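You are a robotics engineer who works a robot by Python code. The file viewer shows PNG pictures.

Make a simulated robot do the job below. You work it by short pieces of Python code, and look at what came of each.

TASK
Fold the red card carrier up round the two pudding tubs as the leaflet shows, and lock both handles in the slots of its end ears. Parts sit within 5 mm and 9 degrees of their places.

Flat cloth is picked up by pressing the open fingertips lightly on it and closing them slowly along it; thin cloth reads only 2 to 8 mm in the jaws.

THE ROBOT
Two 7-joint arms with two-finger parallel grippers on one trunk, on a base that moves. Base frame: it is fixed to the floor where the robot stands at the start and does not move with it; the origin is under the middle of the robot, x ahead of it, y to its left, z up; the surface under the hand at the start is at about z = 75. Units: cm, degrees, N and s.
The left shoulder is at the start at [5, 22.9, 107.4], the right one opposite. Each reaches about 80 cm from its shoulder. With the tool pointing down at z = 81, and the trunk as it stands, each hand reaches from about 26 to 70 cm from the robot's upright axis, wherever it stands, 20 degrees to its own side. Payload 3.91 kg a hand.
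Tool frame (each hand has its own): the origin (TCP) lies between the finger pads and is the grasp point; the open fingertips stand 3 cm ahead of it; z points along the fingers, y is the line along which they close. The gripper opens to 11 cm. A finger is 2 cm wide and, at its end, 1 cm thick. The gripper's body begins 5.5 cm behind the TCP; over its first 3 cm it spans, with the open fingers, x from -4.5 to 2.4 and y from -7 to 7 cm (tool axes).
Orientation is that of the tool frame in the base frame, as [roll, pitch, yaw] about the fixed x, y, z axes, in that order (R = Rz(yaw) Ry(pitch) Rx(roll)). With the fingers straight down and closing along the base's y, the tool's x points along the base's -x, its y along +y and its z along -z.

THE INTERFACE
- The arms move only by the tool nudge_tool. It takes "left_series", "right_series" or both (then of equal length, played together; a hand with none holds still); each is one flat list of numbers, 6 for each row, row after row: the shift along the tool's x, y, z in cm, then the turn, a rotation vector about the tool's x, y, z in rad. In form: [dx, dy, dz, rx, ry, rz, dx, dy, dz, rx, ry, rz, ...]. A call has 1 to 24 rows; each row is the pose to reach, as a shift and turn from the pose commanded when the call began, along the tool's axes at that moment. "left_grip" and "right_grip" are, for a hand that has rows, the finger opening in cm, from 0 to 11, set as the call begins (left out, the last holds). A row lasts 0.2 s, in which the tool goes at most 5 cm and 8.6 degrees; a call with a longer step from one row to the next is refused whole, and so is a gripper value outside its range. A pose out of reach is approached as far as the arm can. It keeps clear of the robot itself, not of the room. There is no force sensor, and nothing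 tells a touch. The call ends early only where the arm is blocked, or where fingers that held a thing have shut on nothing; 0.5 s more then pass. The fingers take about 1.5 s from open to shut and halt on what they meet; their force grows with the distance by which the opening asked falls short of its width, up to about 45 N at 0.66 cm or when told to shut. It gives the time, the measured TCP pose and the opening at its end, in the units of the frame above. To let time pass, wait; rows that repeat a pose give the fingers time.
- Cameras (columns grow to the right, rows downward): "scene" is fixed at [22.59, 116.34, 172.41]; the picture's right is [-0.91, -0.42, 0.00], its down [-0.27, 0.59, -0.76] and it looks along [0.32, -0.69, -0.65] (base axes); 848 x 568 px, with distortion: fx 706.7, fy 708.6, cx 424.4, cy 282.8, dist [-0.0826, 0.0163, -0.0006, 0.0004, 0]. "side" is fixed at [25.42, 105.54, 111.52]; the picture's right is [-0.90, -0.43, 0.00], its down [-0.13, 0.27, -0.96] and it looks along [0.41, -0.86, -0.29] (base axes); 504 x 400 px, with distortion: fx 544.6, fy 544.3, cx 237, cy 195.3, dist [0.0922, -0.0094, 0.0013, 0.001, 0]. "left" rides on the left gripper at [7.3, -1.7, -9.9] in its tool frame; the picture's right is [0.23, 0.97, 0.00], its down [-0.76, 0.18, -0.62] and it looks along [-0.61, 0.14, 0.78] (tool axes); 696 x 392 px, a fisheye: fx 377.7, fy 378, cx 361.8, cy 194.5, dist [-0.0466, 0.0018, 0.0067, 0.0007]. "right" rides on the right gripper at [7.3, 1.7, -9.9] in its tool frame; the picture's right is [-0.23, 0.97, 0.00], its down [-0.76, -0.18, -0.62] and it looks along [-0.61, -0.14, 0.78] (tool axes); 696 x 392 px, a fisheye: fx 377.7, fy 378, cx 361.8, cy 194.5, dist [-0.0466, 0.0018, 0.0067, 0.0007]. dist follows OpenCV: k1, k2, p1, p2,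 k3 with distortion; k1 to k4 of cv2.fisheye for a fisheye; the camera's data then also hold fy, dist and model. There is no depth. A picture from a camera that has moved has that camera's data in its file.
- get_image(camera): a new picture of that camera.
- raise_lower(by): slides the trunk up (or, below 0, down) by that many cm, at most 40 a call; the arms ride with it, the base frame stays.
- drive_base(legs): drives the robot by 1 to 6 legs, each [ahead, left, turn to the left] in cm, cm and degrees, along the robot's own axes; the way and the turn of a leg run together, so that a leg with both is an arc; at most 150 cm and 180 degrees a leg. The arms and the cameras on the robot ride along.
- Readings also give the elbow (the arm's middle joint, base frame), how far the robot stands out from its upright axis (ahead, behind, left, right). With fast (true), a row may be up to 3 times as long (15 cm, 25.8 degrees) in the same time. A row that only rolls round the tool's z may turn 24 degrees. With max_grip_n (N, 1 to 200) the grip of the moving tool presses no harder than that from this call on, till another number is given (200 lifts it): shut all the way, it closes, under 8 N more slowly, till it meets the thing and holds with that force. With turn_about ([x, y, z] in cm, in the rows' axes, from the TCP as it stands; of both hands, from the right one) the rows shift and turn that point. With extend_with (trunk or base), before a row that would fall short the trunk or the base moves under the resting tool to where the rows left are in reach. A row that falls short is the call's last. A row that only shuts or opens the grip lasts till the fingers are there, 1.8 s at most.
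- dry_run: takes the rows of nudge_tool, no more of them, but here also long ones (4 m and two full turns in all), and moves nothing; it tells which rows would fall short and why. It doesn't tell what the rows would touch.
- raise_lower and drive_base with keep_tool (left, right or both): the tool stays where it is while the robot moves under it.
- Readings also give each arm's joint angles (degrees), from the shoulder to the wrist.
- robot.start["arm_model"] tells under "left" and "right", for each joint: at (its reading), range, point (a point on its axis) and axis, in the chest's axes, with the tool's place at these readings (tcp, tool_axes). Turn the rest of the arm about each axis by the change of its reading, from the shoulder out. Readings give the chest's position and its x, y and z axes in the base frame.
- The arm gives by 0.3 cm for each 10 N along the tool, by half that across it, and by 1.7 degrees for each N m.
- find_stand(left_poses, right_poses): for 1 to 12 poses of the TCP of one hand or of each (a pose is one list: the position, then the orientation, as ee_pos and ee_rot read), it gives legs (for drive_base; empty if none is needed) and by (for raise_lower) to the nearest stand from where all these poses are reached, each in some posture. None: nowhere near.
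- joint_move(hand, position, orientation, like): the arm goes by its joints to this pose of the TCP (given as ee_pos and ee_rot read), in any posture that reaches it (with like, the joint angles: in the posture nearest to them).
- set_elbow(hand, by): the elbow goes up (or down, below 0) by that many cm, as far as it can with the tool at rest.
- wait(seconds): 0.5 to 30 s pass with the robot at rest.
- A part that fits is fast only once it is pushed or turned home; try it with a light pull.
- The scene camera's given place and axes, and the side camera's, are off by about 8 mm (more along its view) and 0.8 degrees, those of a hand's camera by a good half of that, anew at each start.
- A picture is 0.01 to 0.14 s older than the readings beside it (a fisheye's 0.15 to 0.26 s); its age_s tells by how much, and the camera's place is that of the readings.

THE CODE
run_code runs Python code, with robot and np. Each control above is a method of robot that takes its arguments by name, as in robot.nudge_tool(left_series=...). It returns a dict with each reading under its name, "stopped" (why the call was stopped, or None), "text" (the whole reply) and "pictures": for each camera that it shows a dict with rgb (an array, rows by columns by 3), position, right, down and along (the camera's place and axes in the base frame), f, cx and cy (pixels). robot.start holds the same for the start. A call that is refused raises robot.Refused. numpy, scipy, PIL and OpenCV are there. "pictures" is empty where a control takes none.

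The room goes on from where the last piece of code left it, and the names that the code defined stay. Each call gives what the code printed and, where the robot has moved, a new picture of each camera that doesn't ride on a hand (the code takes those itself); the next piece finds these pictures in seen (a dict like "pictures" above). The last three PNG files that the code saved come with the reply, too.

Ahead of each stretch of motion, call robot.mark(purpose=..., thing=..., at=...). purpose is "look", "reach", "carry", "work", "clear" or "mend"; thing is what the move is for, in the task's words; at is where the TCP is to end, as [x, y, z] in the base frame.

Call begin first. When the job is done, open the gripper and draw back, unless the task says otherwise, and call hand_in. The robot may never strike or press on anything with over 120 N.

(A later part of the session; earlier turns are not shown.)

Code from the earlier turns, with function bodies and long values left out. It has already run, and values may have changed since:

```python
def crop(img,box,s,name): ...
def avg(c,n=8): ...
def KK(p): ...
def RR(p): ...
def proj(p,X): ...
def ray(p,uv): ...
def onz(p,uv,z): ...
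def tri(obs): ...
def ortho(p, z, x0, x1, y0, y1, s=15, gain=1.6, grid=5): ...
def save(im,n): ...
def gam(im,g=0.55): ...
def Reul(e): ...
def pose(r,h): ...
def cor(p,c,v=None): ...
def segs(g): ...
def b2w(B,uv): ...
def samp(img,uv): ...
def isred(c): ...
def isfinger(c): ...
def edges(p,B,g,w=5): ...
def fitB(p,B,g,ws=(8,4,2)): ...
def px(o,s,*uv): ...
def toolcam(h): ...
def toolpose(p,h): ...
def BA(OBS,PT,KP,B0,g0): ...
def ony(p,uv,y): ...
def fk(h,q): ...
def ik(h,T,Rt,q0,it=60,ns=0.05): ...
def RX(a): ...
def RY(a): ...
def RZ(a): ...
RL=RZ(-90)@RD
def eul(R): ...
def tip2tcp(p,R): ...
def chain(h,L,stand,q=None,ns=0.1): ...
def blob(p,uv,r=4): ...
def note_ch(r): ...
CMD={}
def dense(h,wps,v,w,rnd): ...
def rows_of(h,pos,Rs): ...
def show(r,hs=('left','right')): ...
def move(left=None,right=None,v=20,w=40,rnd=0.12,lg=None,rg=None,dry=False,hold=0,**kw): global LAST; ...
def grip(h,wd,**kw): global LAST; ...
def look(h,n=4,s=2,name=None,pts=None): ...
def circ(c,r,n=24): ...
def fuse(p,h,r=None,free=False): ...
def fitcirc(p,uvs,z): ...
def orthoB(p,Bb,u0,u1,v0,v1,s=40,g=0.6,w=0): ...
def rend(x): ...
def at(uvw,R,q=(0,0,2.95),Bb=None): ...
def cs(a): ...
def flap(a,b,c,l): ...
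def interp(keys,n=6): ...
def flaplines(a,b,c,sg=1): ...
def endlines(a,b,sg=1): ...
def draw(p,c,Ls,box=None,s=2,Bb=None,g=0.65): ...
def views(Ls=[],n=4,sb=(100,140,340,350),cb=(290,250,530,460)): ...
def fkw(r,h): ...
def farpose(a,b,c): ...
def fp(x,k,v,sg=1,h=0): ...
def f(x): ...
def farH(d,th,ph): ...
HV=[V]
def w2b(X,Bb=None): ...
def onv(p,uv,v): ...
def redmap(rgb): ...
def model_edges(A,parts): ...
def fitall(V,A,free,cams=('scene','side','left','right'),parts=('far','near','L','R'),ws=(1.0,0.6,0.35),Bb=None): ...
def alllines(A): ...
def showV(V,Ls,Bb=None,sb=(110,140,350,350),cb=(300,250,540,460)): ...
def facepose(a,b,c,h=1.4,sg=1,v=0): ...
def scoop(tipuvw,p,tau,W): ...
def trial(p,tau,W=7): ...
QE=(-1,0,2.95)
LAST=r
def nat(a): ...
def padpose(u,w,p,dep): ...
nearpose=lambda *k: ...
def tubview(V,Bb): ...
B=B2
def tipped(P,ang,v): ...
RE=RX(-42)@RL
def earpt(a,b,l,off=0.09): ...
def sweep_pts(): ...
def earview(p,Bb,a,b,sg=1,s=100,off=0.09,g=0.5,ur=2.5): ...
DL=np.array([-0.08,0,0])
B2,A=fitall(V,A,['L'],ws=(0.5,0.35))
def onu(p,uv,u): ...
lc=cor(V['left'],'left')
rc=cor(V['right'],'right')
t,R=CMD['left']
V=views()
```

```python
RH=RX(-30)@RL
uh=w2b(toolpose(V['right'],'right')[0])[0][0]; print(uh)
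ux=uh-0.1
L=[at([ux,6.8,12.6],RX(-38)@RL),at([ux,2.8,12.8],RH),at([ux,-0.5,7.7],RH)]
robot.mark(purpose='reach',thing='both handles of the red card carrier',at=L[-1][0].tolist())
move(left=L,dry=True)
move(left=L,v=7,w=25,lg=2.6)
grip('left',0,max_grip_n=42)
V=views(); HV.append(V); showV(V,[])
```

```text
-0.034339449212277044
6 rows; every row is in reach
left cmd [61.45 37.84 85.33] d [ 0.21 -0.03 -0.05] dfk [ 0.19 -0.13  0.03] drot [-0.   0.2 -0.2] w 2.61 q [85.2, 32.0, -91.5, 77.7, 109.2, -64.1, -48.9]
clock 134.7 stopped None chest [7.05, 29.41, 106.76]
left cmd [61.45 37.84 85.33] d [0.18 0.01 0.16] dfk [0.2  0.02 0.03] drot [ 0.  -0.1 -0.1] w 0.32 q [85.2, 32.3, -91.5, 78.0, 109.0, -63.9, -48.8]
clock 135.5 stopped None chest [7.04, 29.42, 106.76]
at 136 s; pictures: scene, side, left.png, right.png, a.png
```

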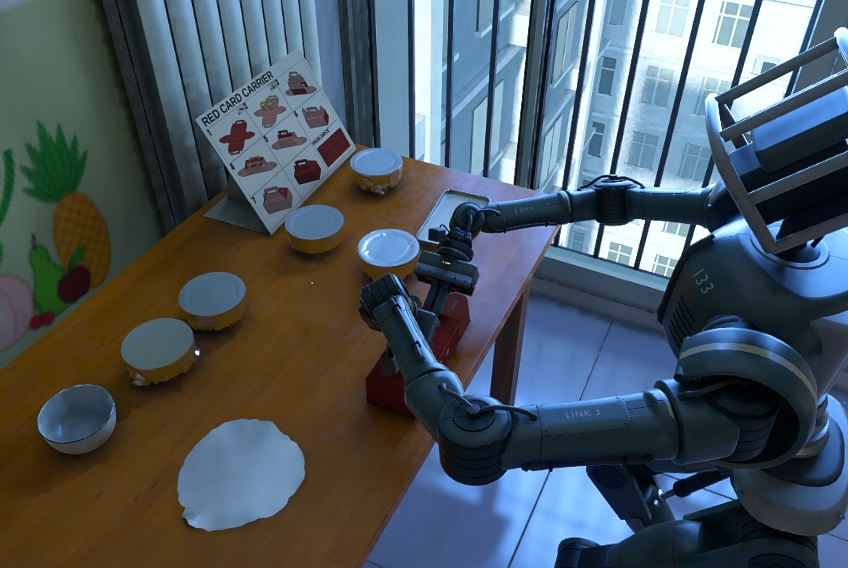

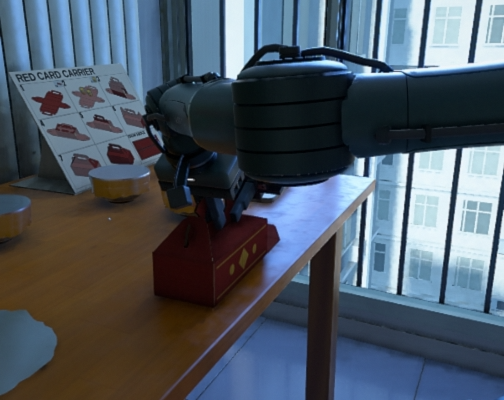

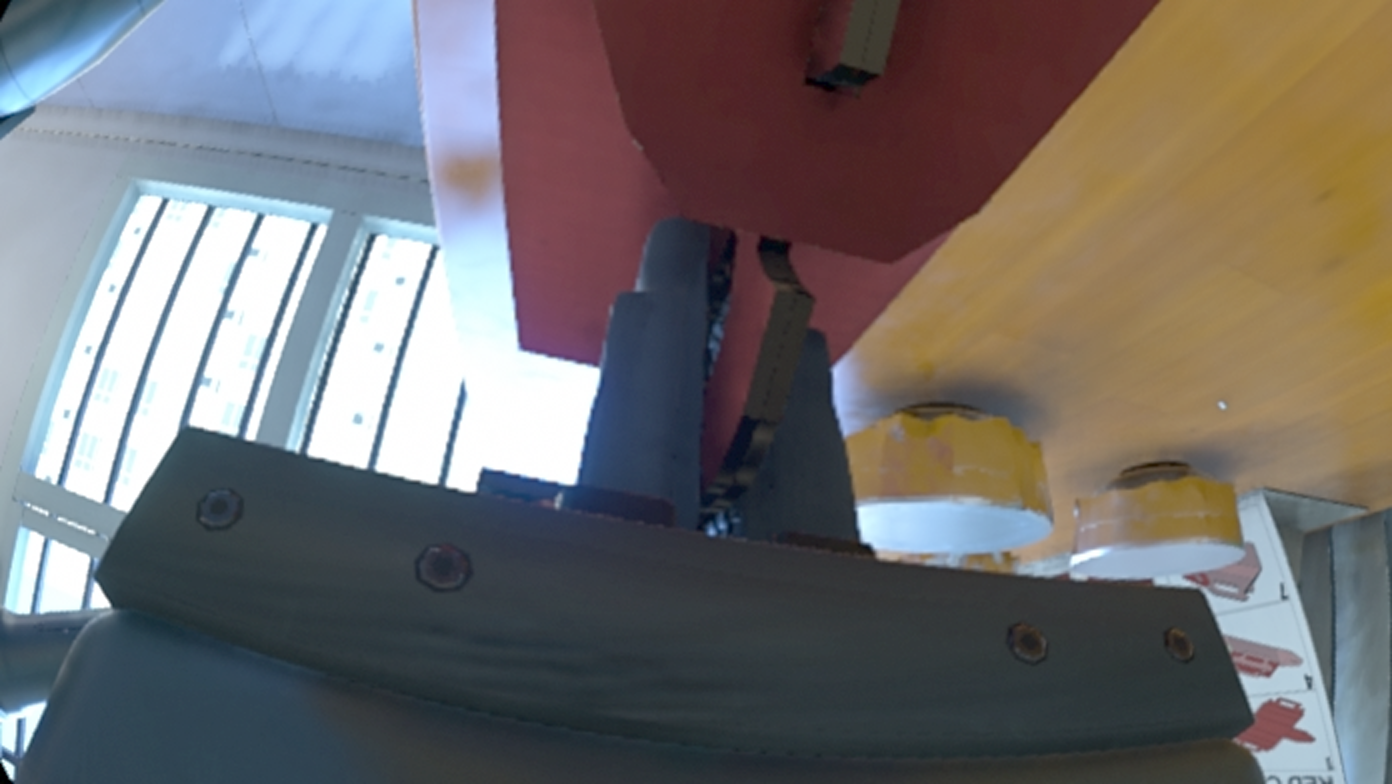

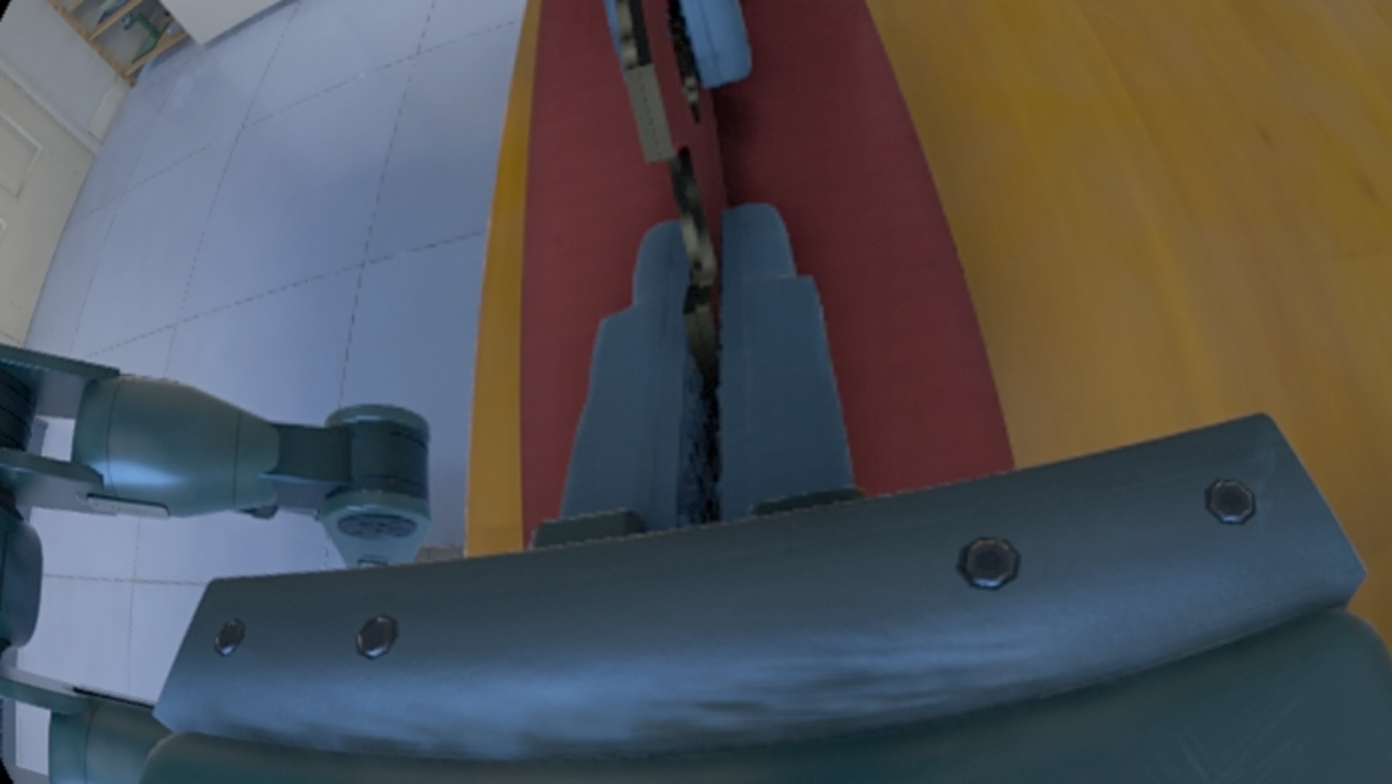

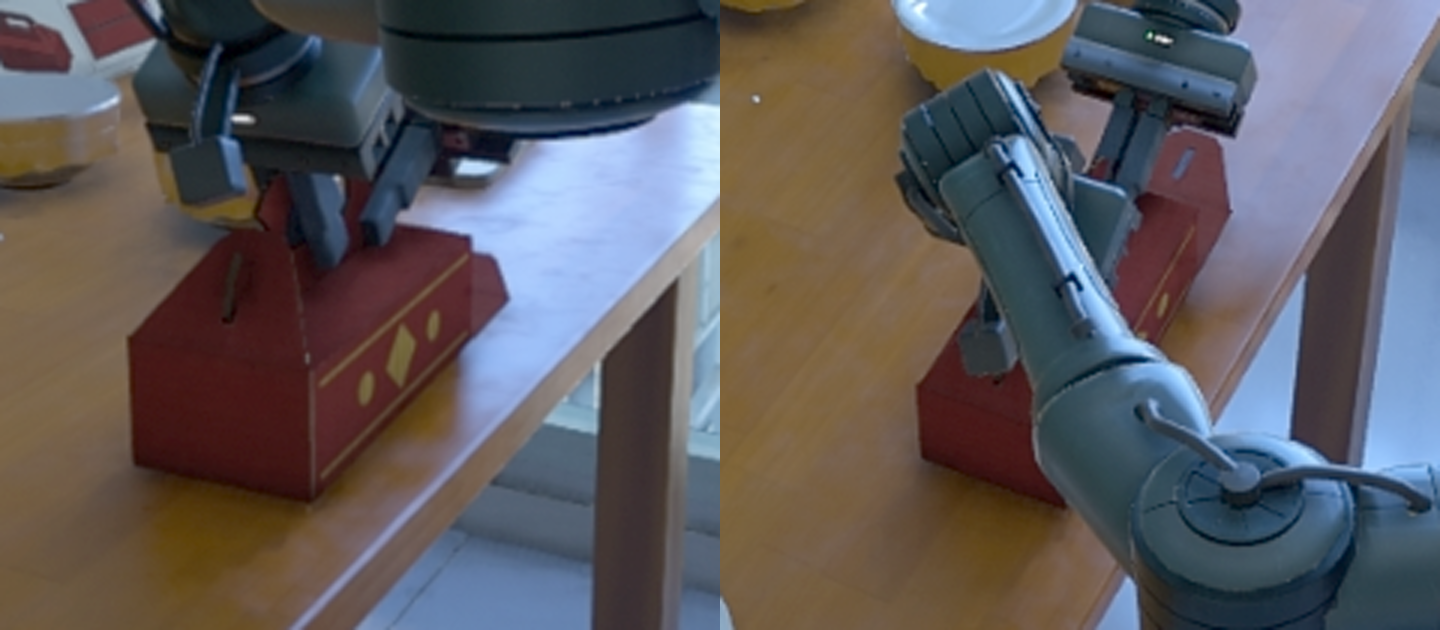

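```python
HOLDL=(CMD['left'][0].copy(),CMD['left'][1].copy())
RE2=RX(42)@RL; QE2=(1,0,2.95); DR=np.array([-0.08,0,-0.02])
robot.mark(purpose='reach',thing='right end ear of the red card carrier',at=at([0,-23.6,1.55],RE2,QE2)[0].tolist())
grip('right',1.35)
t,R=CMD['right']
Rr=[(t-6*R[:,2]+[0,0,0.6],R),at(DR+[0,-20,9],RX(48)@RL,QE2),at(DR+[0,-24.2,4.5],RE2,QE2),at(DR+[0,-23.7,1.55],RE2,QE2)]
Lq=[tipped(HOLDL,-0.01,10.15),tipped(HOLDL,-5.6,10.15)]
move(right=Rr,left=Lq,dry=True)
d0=np.linalg.norm(Lq[0][0]-HOLDL[0])
move(right=Rr,left=Lq,v={'right':[10,14,12,6],'left':[d0/0.8,1.5]},w=30)
V=views(); HV.append(V); showV(V,[])
```

```text
right cmd [61.69 29.28 83.65] d [0.05 0.07 0.12] dfk [ 0.15 -0.11  0.08] drot [0.2 0.1 0. ] w 1.33 q [61.7, 25.4, -67.1, 68.9, -60.3, 57.7, -71.1]
clock 136.1 stopped None chest [7.06, 29.43, 106.75]
9 rows; every row is in reach
left cmd [61.42 38.89 86.18] d [ 0.04 -0.04  0.04] dfk [ 0.04 -0.08  0.09] drot [ 0.4 -0.2  0.2] w 0.32 q [83.0, 35.7, -88.4, 79.4, 111.9, -62.6, -52.2]
right cmd [62.31 10.46 78.13] d [ 0.1   0.02 -0.06] dfk [ 0.18 -0.05 -0.07] drot [-0.2  0.1  0.3] w 1.33 q [64.2, 40.2, -71.7, 64.6, -66.7, 70.9, -79.2]
clock 139.5 stopped None chest [7.0, 29.55, 106.94]
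at 140 s; pictures: scene, side, left.png, right.png, a.png
```

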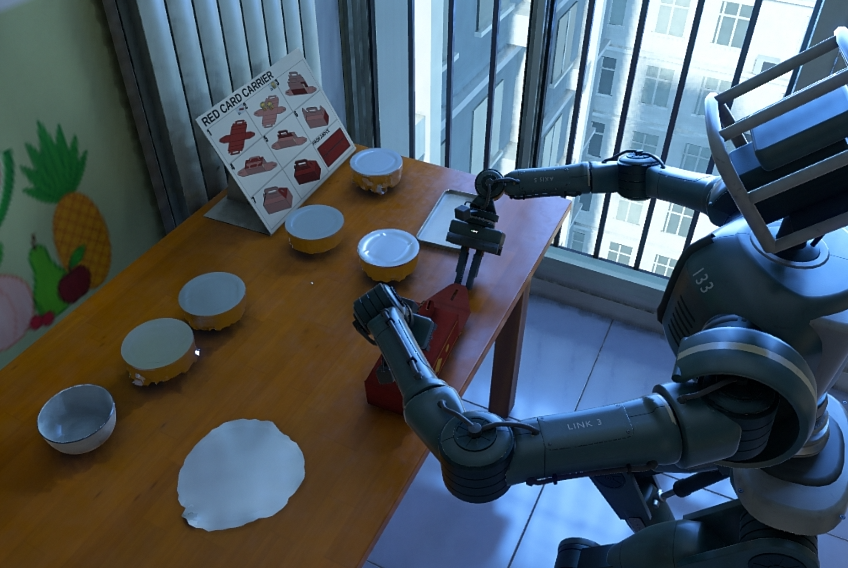

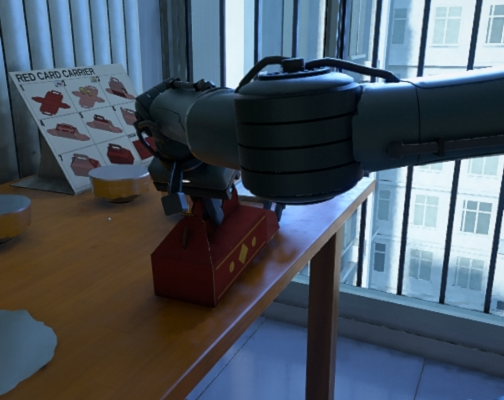

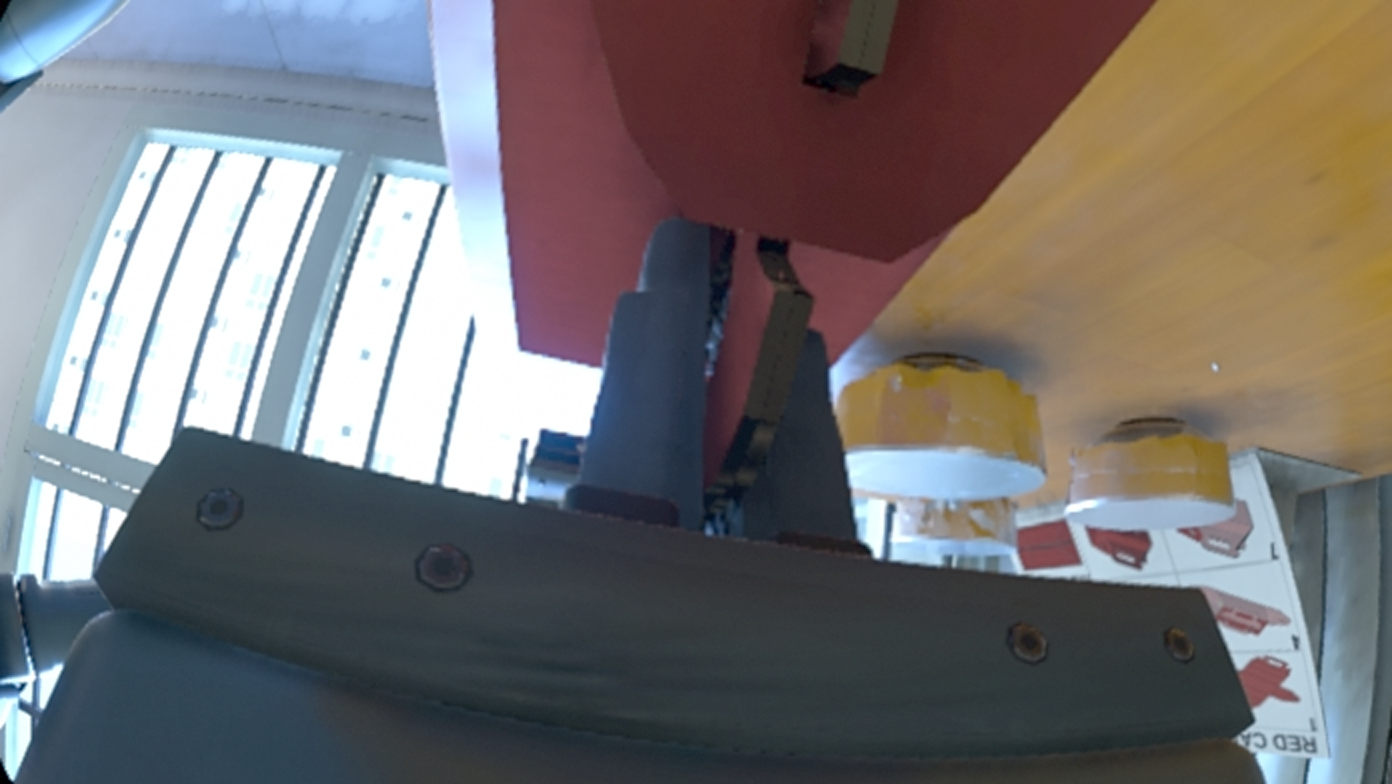

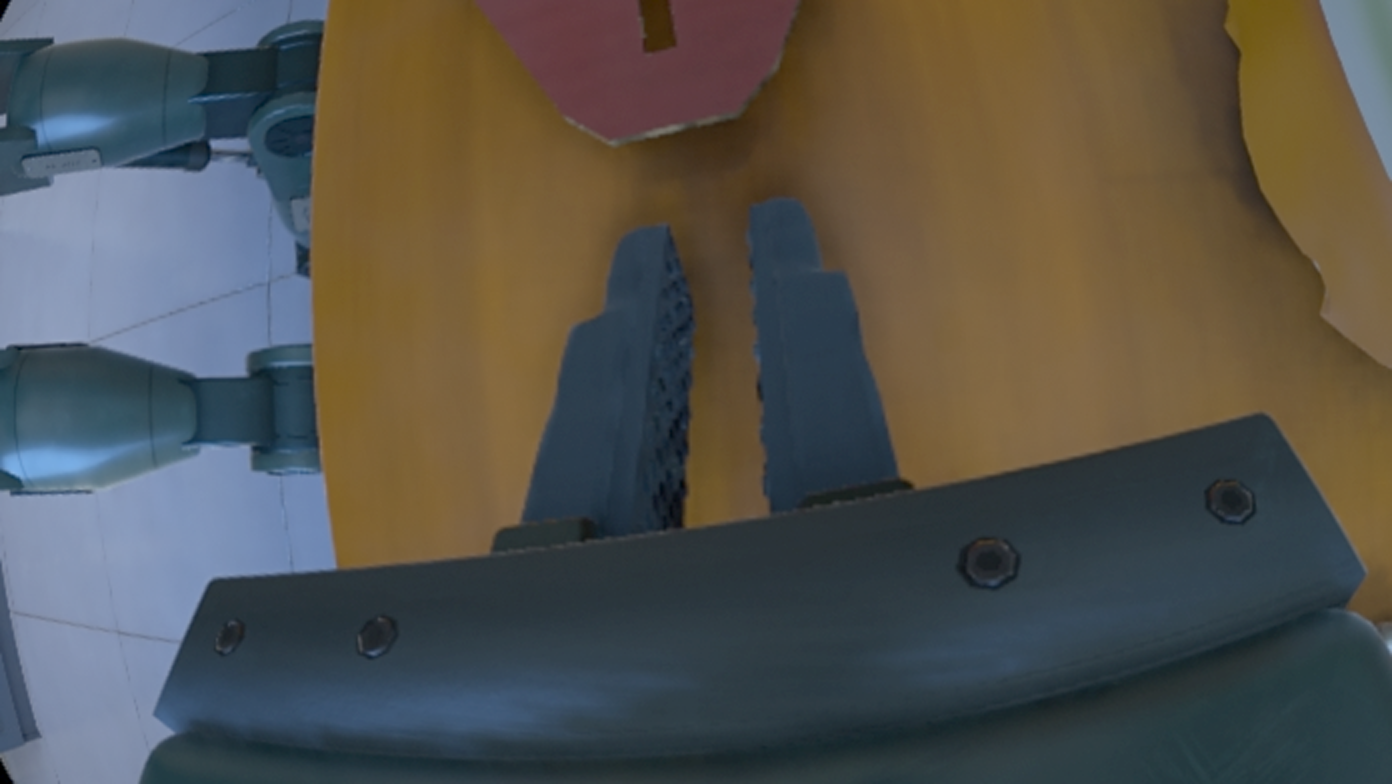

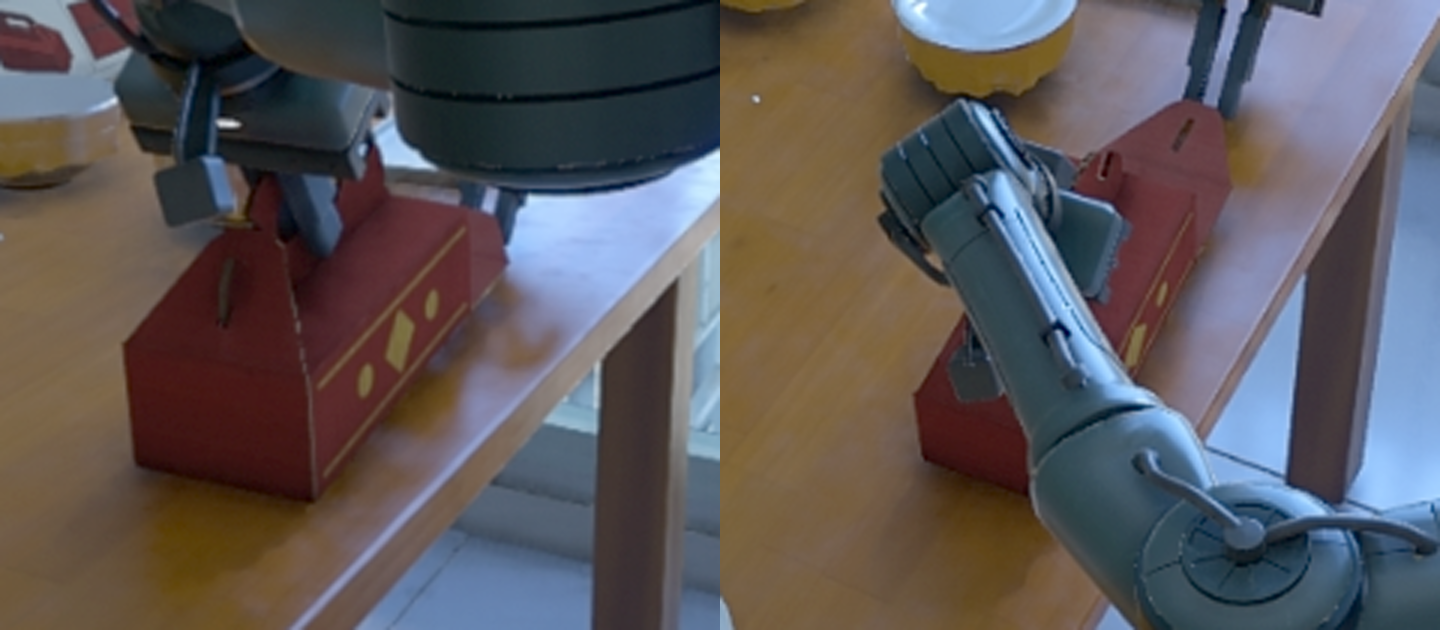

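```python
rc=cor(V['right'],'right');sc=cor(V['scene'],'scene')
Xt,e=tri([(rc,px((0,0),2,677,128)),(sc,px((300,250),3,1201-720,102))]); print(w2b(Xt),e)
Xs,e=tri([(rc,px((0,0),2,660,50)),(sc,px((300,250),3,1191-720,118))]); print(w2b(Xs),e)
t,R=toolpose(V['right'],'right'); print(w2b(t+R@QE2))
```

```text
[[ 1.45911131e-02 -2.27290745e+01  3.16512283e+00]] [array([-1.1,  0.7]), array([-0.3, -0. ])]
[[ 6.00710576e-03 -2.10750124e+01  3.06134398e+00]] [array([ 0.9, -0.5]), array([ 0.1, -0. ])]
[[  0.07590474 -23.70740765   1.44005776]]
at 140 s; pictures: none, as the robot has not moved
```

```python
def rp(p): return at(DR+[0,-p[0],p[1]],RE2,QE2)
Rw=[rp((21.75,1.6)),rp((21.7,2.3))]+[rp(p) for p in sweep_pts()[1:]]+[rp(earpt(90,19,4.7))]
robot.mark(purpose='work',thing='right end wall of the red card carrier',at=Rw[-1][0].tolist())
Lq=[tipped(HOLDL,-5.59,10.15),tipped(HOLDL,-0.01,10.15),HOLDL]
move(right=Rw,left=Lq,v={'right':[3,3]+[5]*10,'left':[d0/1.0,1.2,d0/2.0]},w=10,rnd=0.08)
V=views(); HV.append(V); A['R']=(93,13); B2,A=fitall(V,A,['R'],ws=(0.5,0.35)); showV(V,endlines(*A['R'],-1),B2)
save(np.hstack([earview(cor(V['right'],'right'),B2,*A['R'],sg=-1,s=100),draw(V['right'],'right',[],(290,60,432,202),5,g=0.5)]),'left.png')
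```

```text
left cmd [61.45 37.84 85.33] d [ 0.05 -0.04  0.05] dfk [0.07 0.09 0.08] drot [ 0.  -0.2  0. ] w 0.32 q [85.8, 32.6, -92.5, 78.6, 109.4, -63.2, -48.5]
right cmd [61.87 25.4  87.36] d [ 0.01 -0.05  0.05] dfk [ 0.07 -0.1   0.03] drot [-0.3  0.1  0.3] w 1.33 q [75.2, 28.9, -75.2, 74.5, -71.7, 66.9, -54.1]
clock 144.5 stopped None chest [7.09, 29.51, 106.83]
B [61.52 36.76 75.08  1.65] {'R': array([93.8, 11.9])} {'scene': 68, 'side': 84, 'left': 46, 'right': 54} 1.07
at 145 s; pictures: scene, side, right.png, a.png, left.png
```

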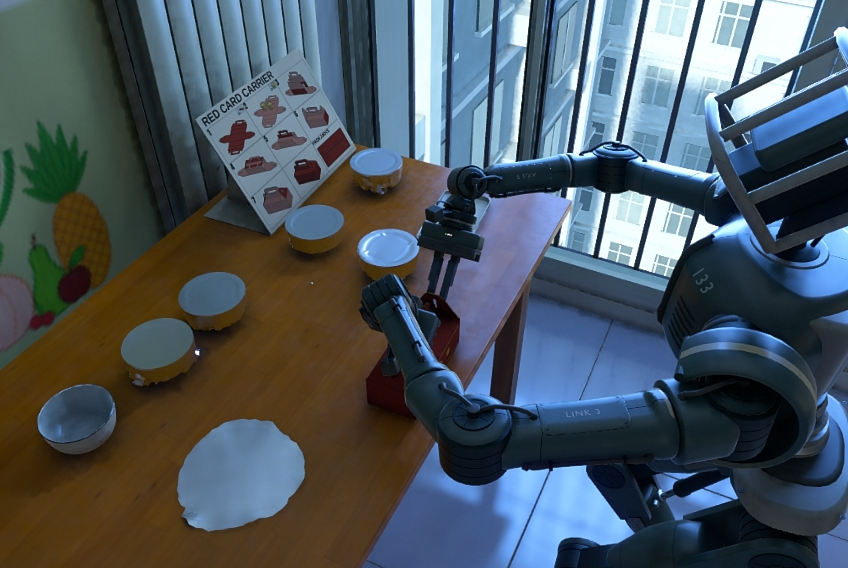

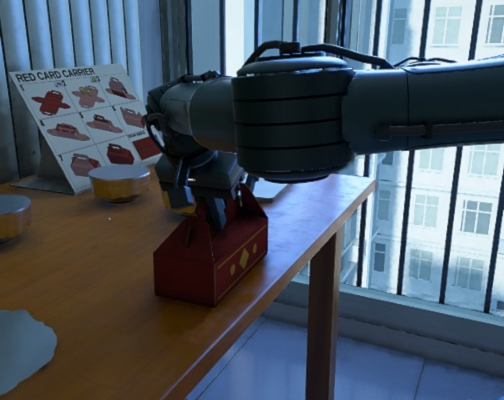

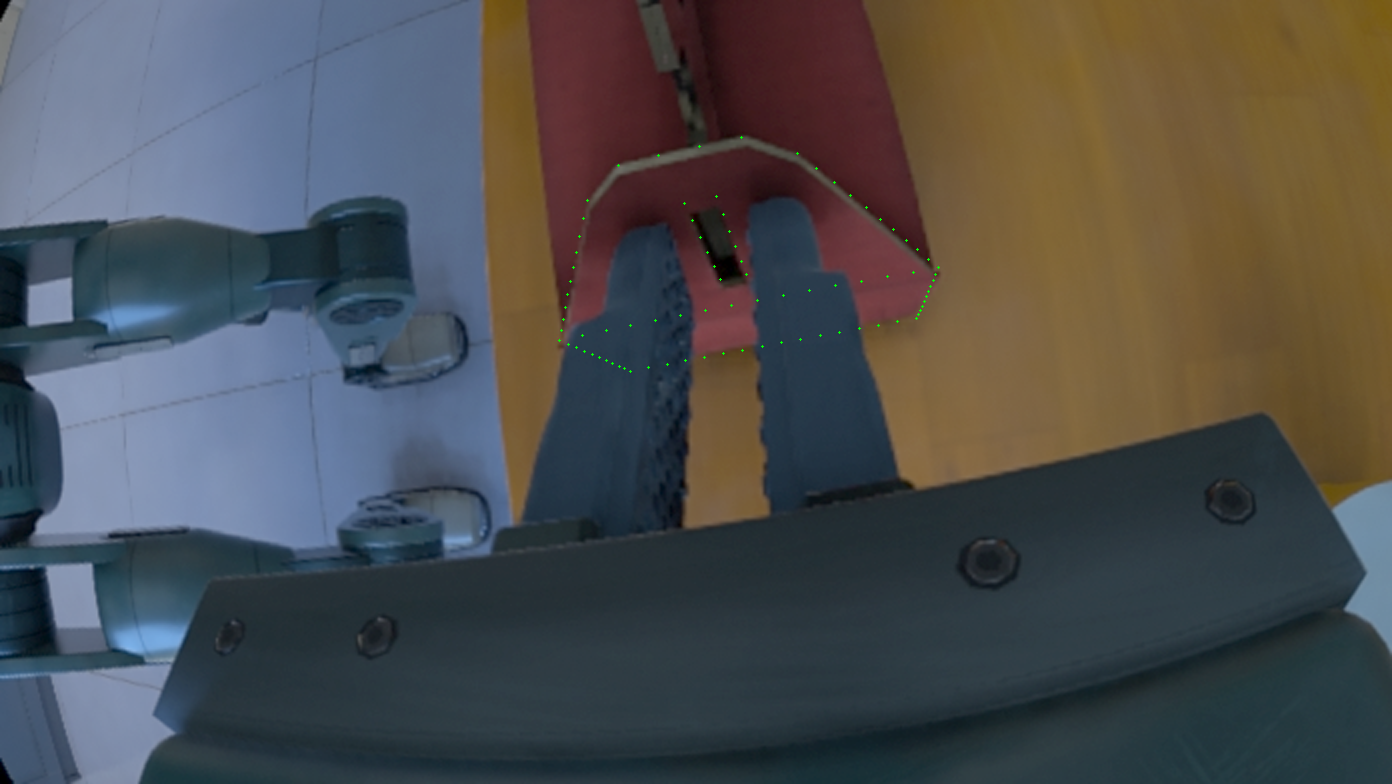

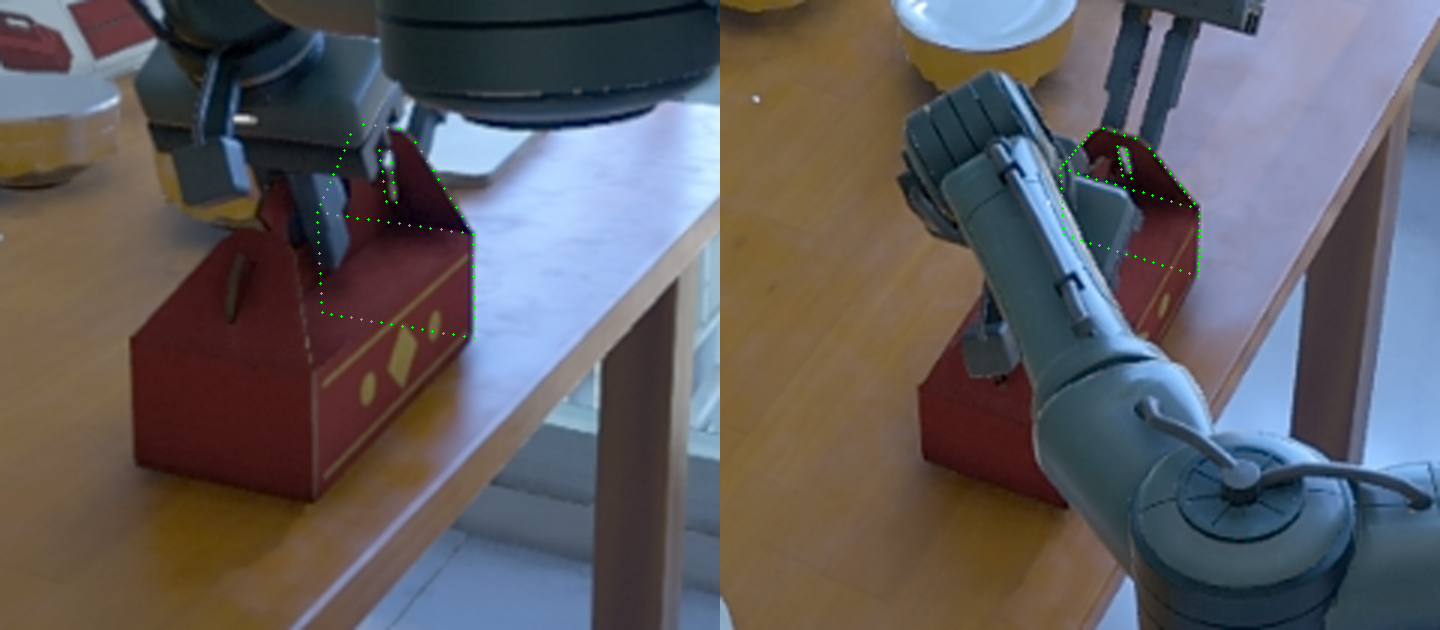

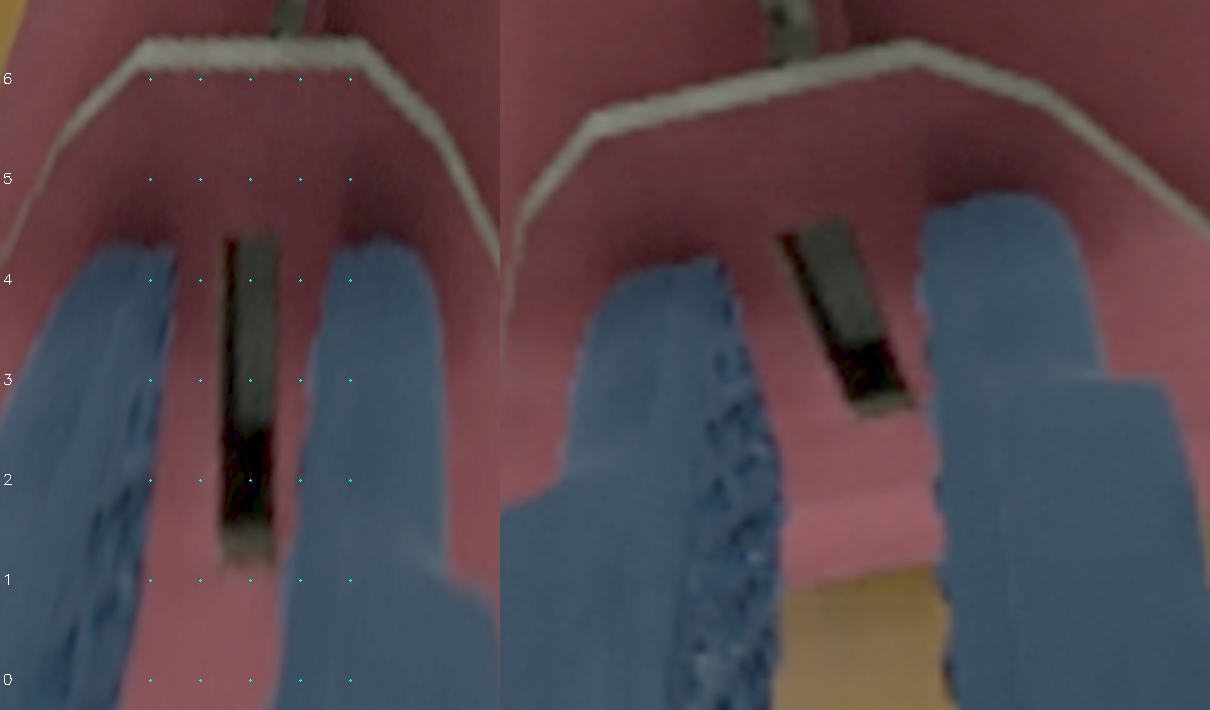

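```python
robot.mark(purpose='work',thing='right end ear onto the handles',at=rp(earpt(90,51,4.7))[0].tolist())
DR=np.array([-0.12,0,-0.02])
move(right=[rp(earpt(90,b,4.7)) for b in (28,37)],v=2,rnd=0.06)
t,R=CMD['right']; dz=((pose(LAST,'right')[0]+fkw(LAST,'right')[0])/2-t)@R[:,2]; print('along',dz)
V=views(); save(draw(V['right'],'right',[],(260,40,460,220),5,g=0.55),'b.png')
assert dz>-0.3
move(right=[rp(earpt(90,b,4.7)) for b in (45,51.5)],v=1.5,rnd=0.06)
V=views(); HV.append(V)
t,R=toolpose(V['right'],'right'); print('along',(t-CMD['right'][0])@R, w2b(t+R@QE2)); show(LAST,['left'])
```

```text
right cmd [61.79 26.71 86.69] d [-0.04 -0.03  0.09] dfk [ 0.16 -0.07  0.23] drot [-0.2  0.1  0.3] w 1.34 q [74.9, 27.2, -75.6, 73.9, -72.5, 65.7, -53.3]
clock 145.7 stopped None chest [7.08, 29.51, 106.83]
along -0.15082080256144667
right cmd [61.77 27.58 85.88] d [ 0.18 -0.32  0.5 ] dfk [ 0.16 -0.3   0.48] drot [ 0.3 -0.2 -0.1] w 1.33 q [74.3, 26.5, -75.8, 73.7, -73.0, 64.6, -53.3]
clock 147.1 stopped None chest [7.04, 29.48, 106.84]
along [ 0.10069135  0.17004834 -0.53796352] [[ 0.05447794 -6.85911815  9.75291319]]
left cmd [61.45 37.84 85.33] d [0.02 0.18 0.03] dfk [0.14 0.19 0.06] drot [-0.1 -0.2  0.1] w 0.32 q [85.7, 32.7, -92.4, 78.5, 109.4, -63.2, -48.7]
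clock 147.1 stopped None chest [7.04, 29.48, 106.84]
at 147 s; pictures: scene, side, left.png, right.png, a.png
```

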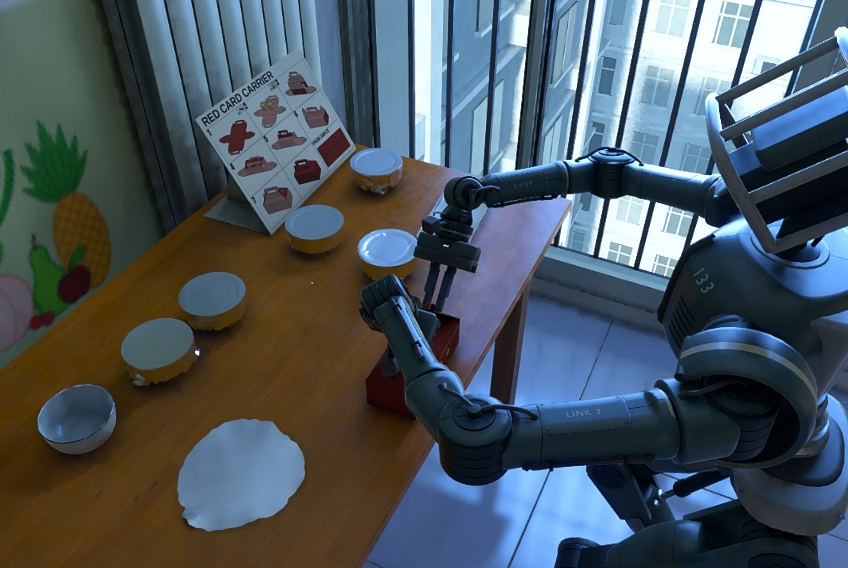

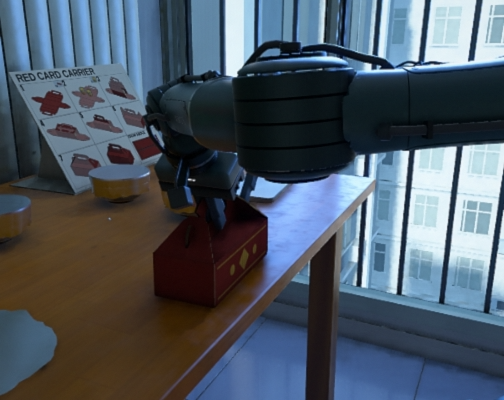

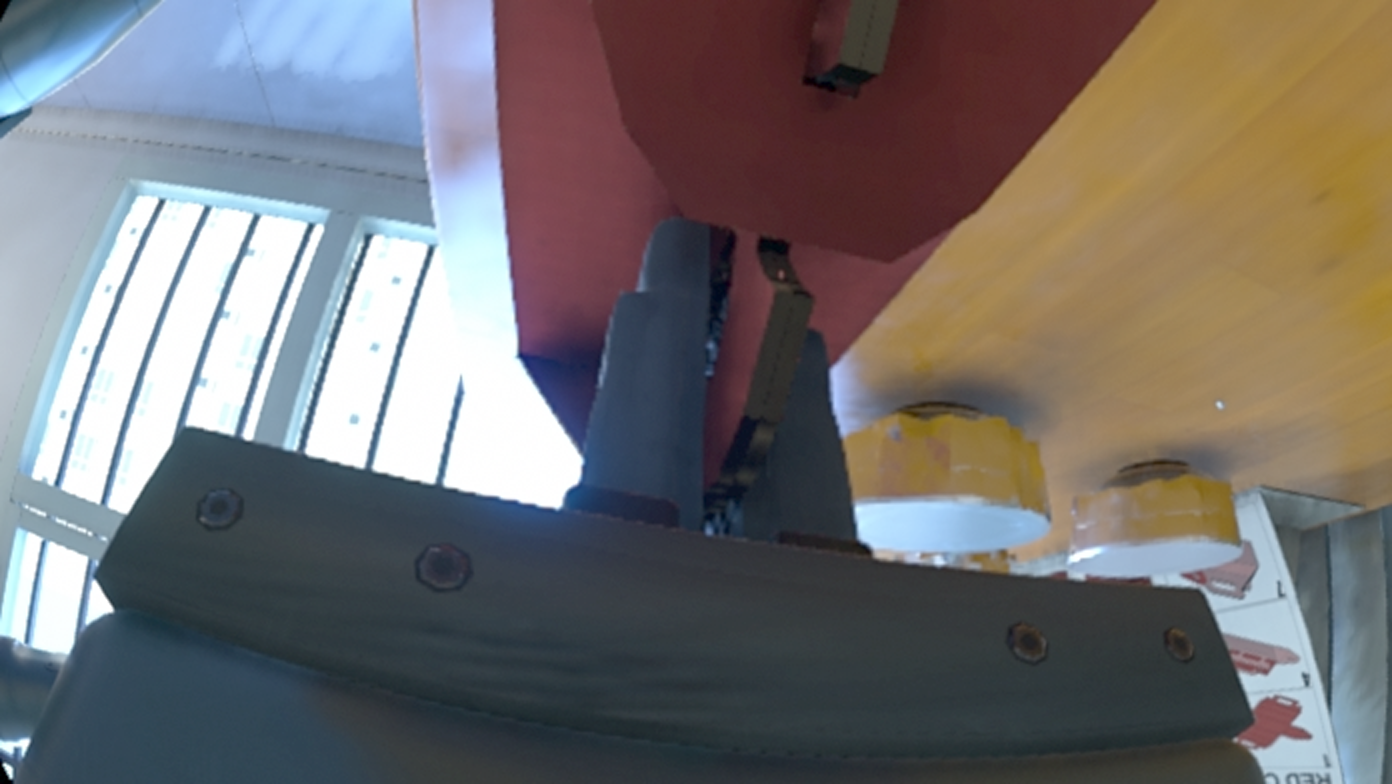

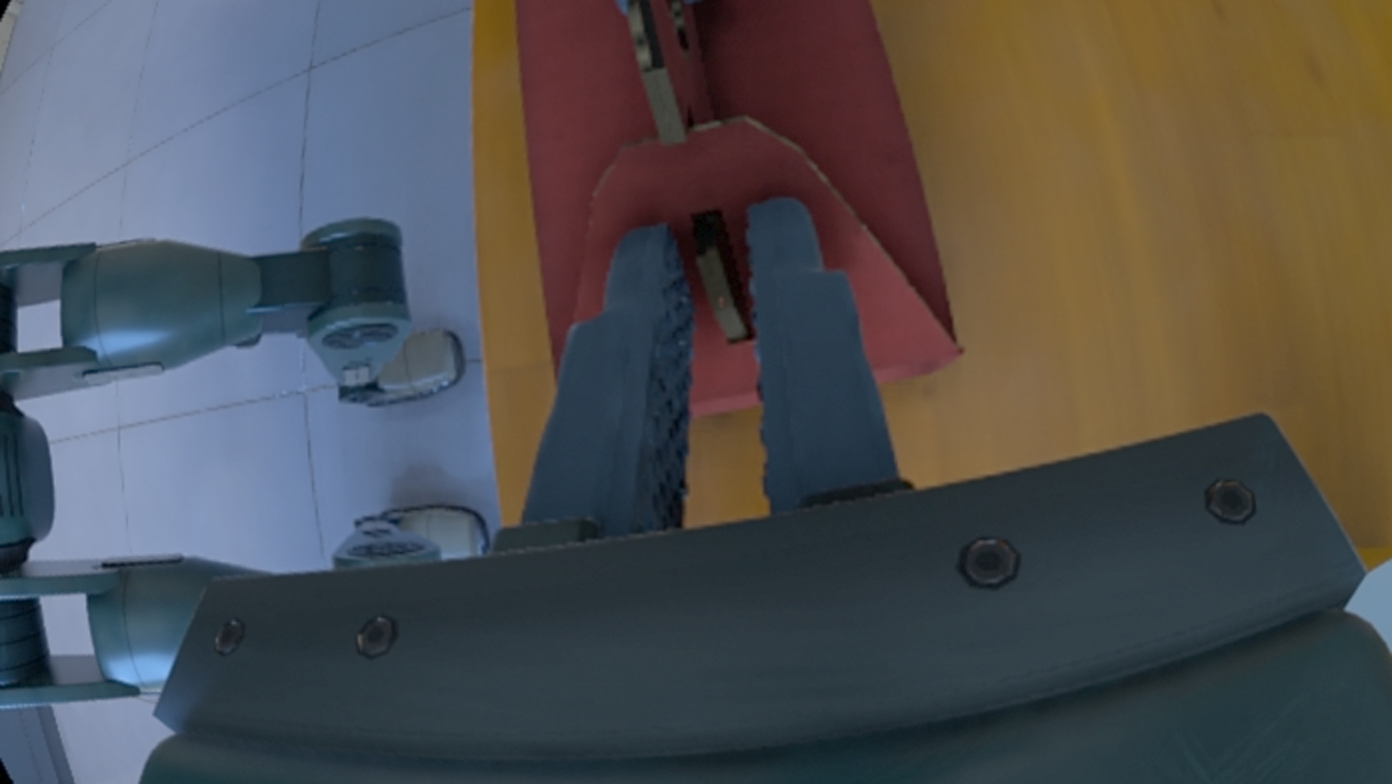

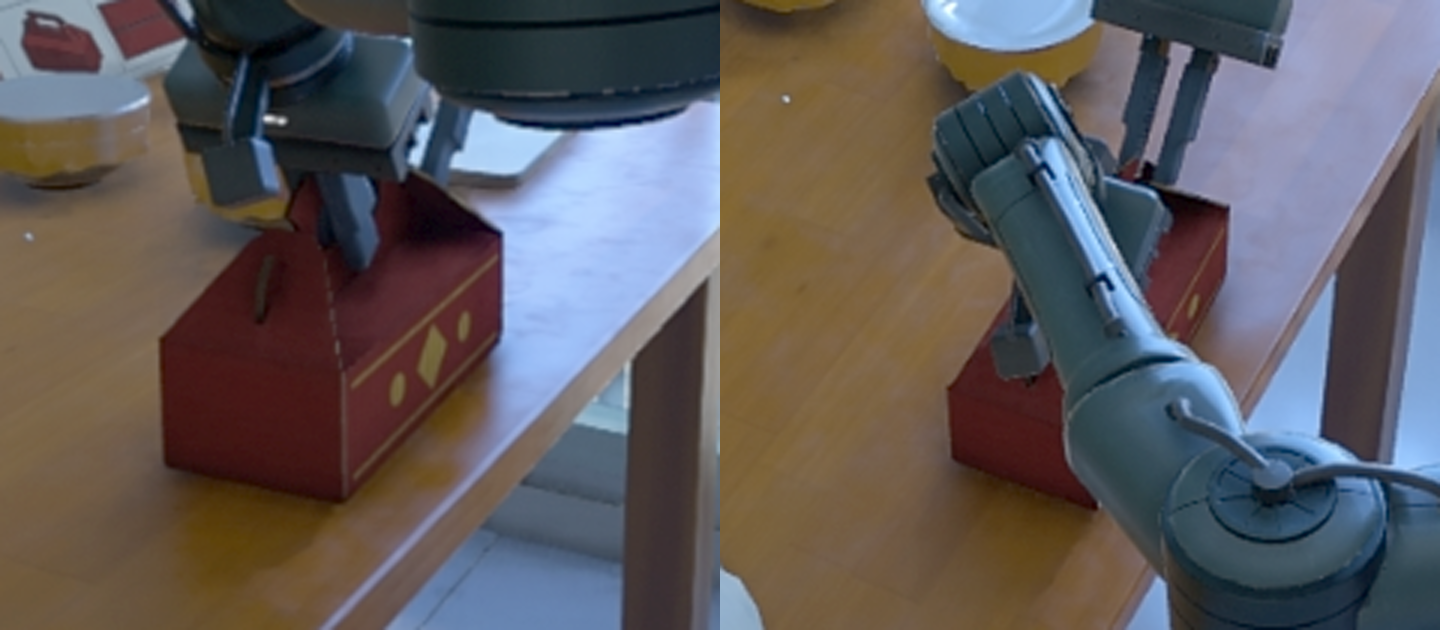

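```python
t,R=CMD['right']
tgt=t-4*R[:,2]
robot.mark(purpose='clear',thing='right end ear of the carrier',at=[float(x) for x in tgt])
move(right=[(tgt,R)],v=3)
V=views()
print(CMD)
```

```text
right cmd [61.84 24.9  88.85] d [ 0.23 -0.1   0.07] dfk [ 0.17 -0.07  0.09] drot [0.  0.  0.1] w 1.33 q [76.3, 29.7, -74.3, 75.2, -71.2, 68.1, -53.3]
clock 149.4 stopped None chest [7.08, 29.51, 106.83]
{'left': (array([61.44866939, 37.84287066, 85.33477494]), array([[-2.54987723e-02,  9.99566448e-01,  1.47217231e-02],
       [ 8.65649937e-01,  2.94434461e-02, -4.99783224e-01],
       [-5.00000000e-01, -2.77555756e-16, -8.66025404e-01]])), 'right': (array([61.84418839, 24.90253527, 88.85197946]), array([[-0.02188074,  0.99956645, -0.01970151],
       [ 0.74282263,  0.02944345,  0.6688405 ],
       [ 0.66913061,  0.        , -0.74314483]]))}
at 149 s; pictures: scene, side, left.png, right.png, a.png
```

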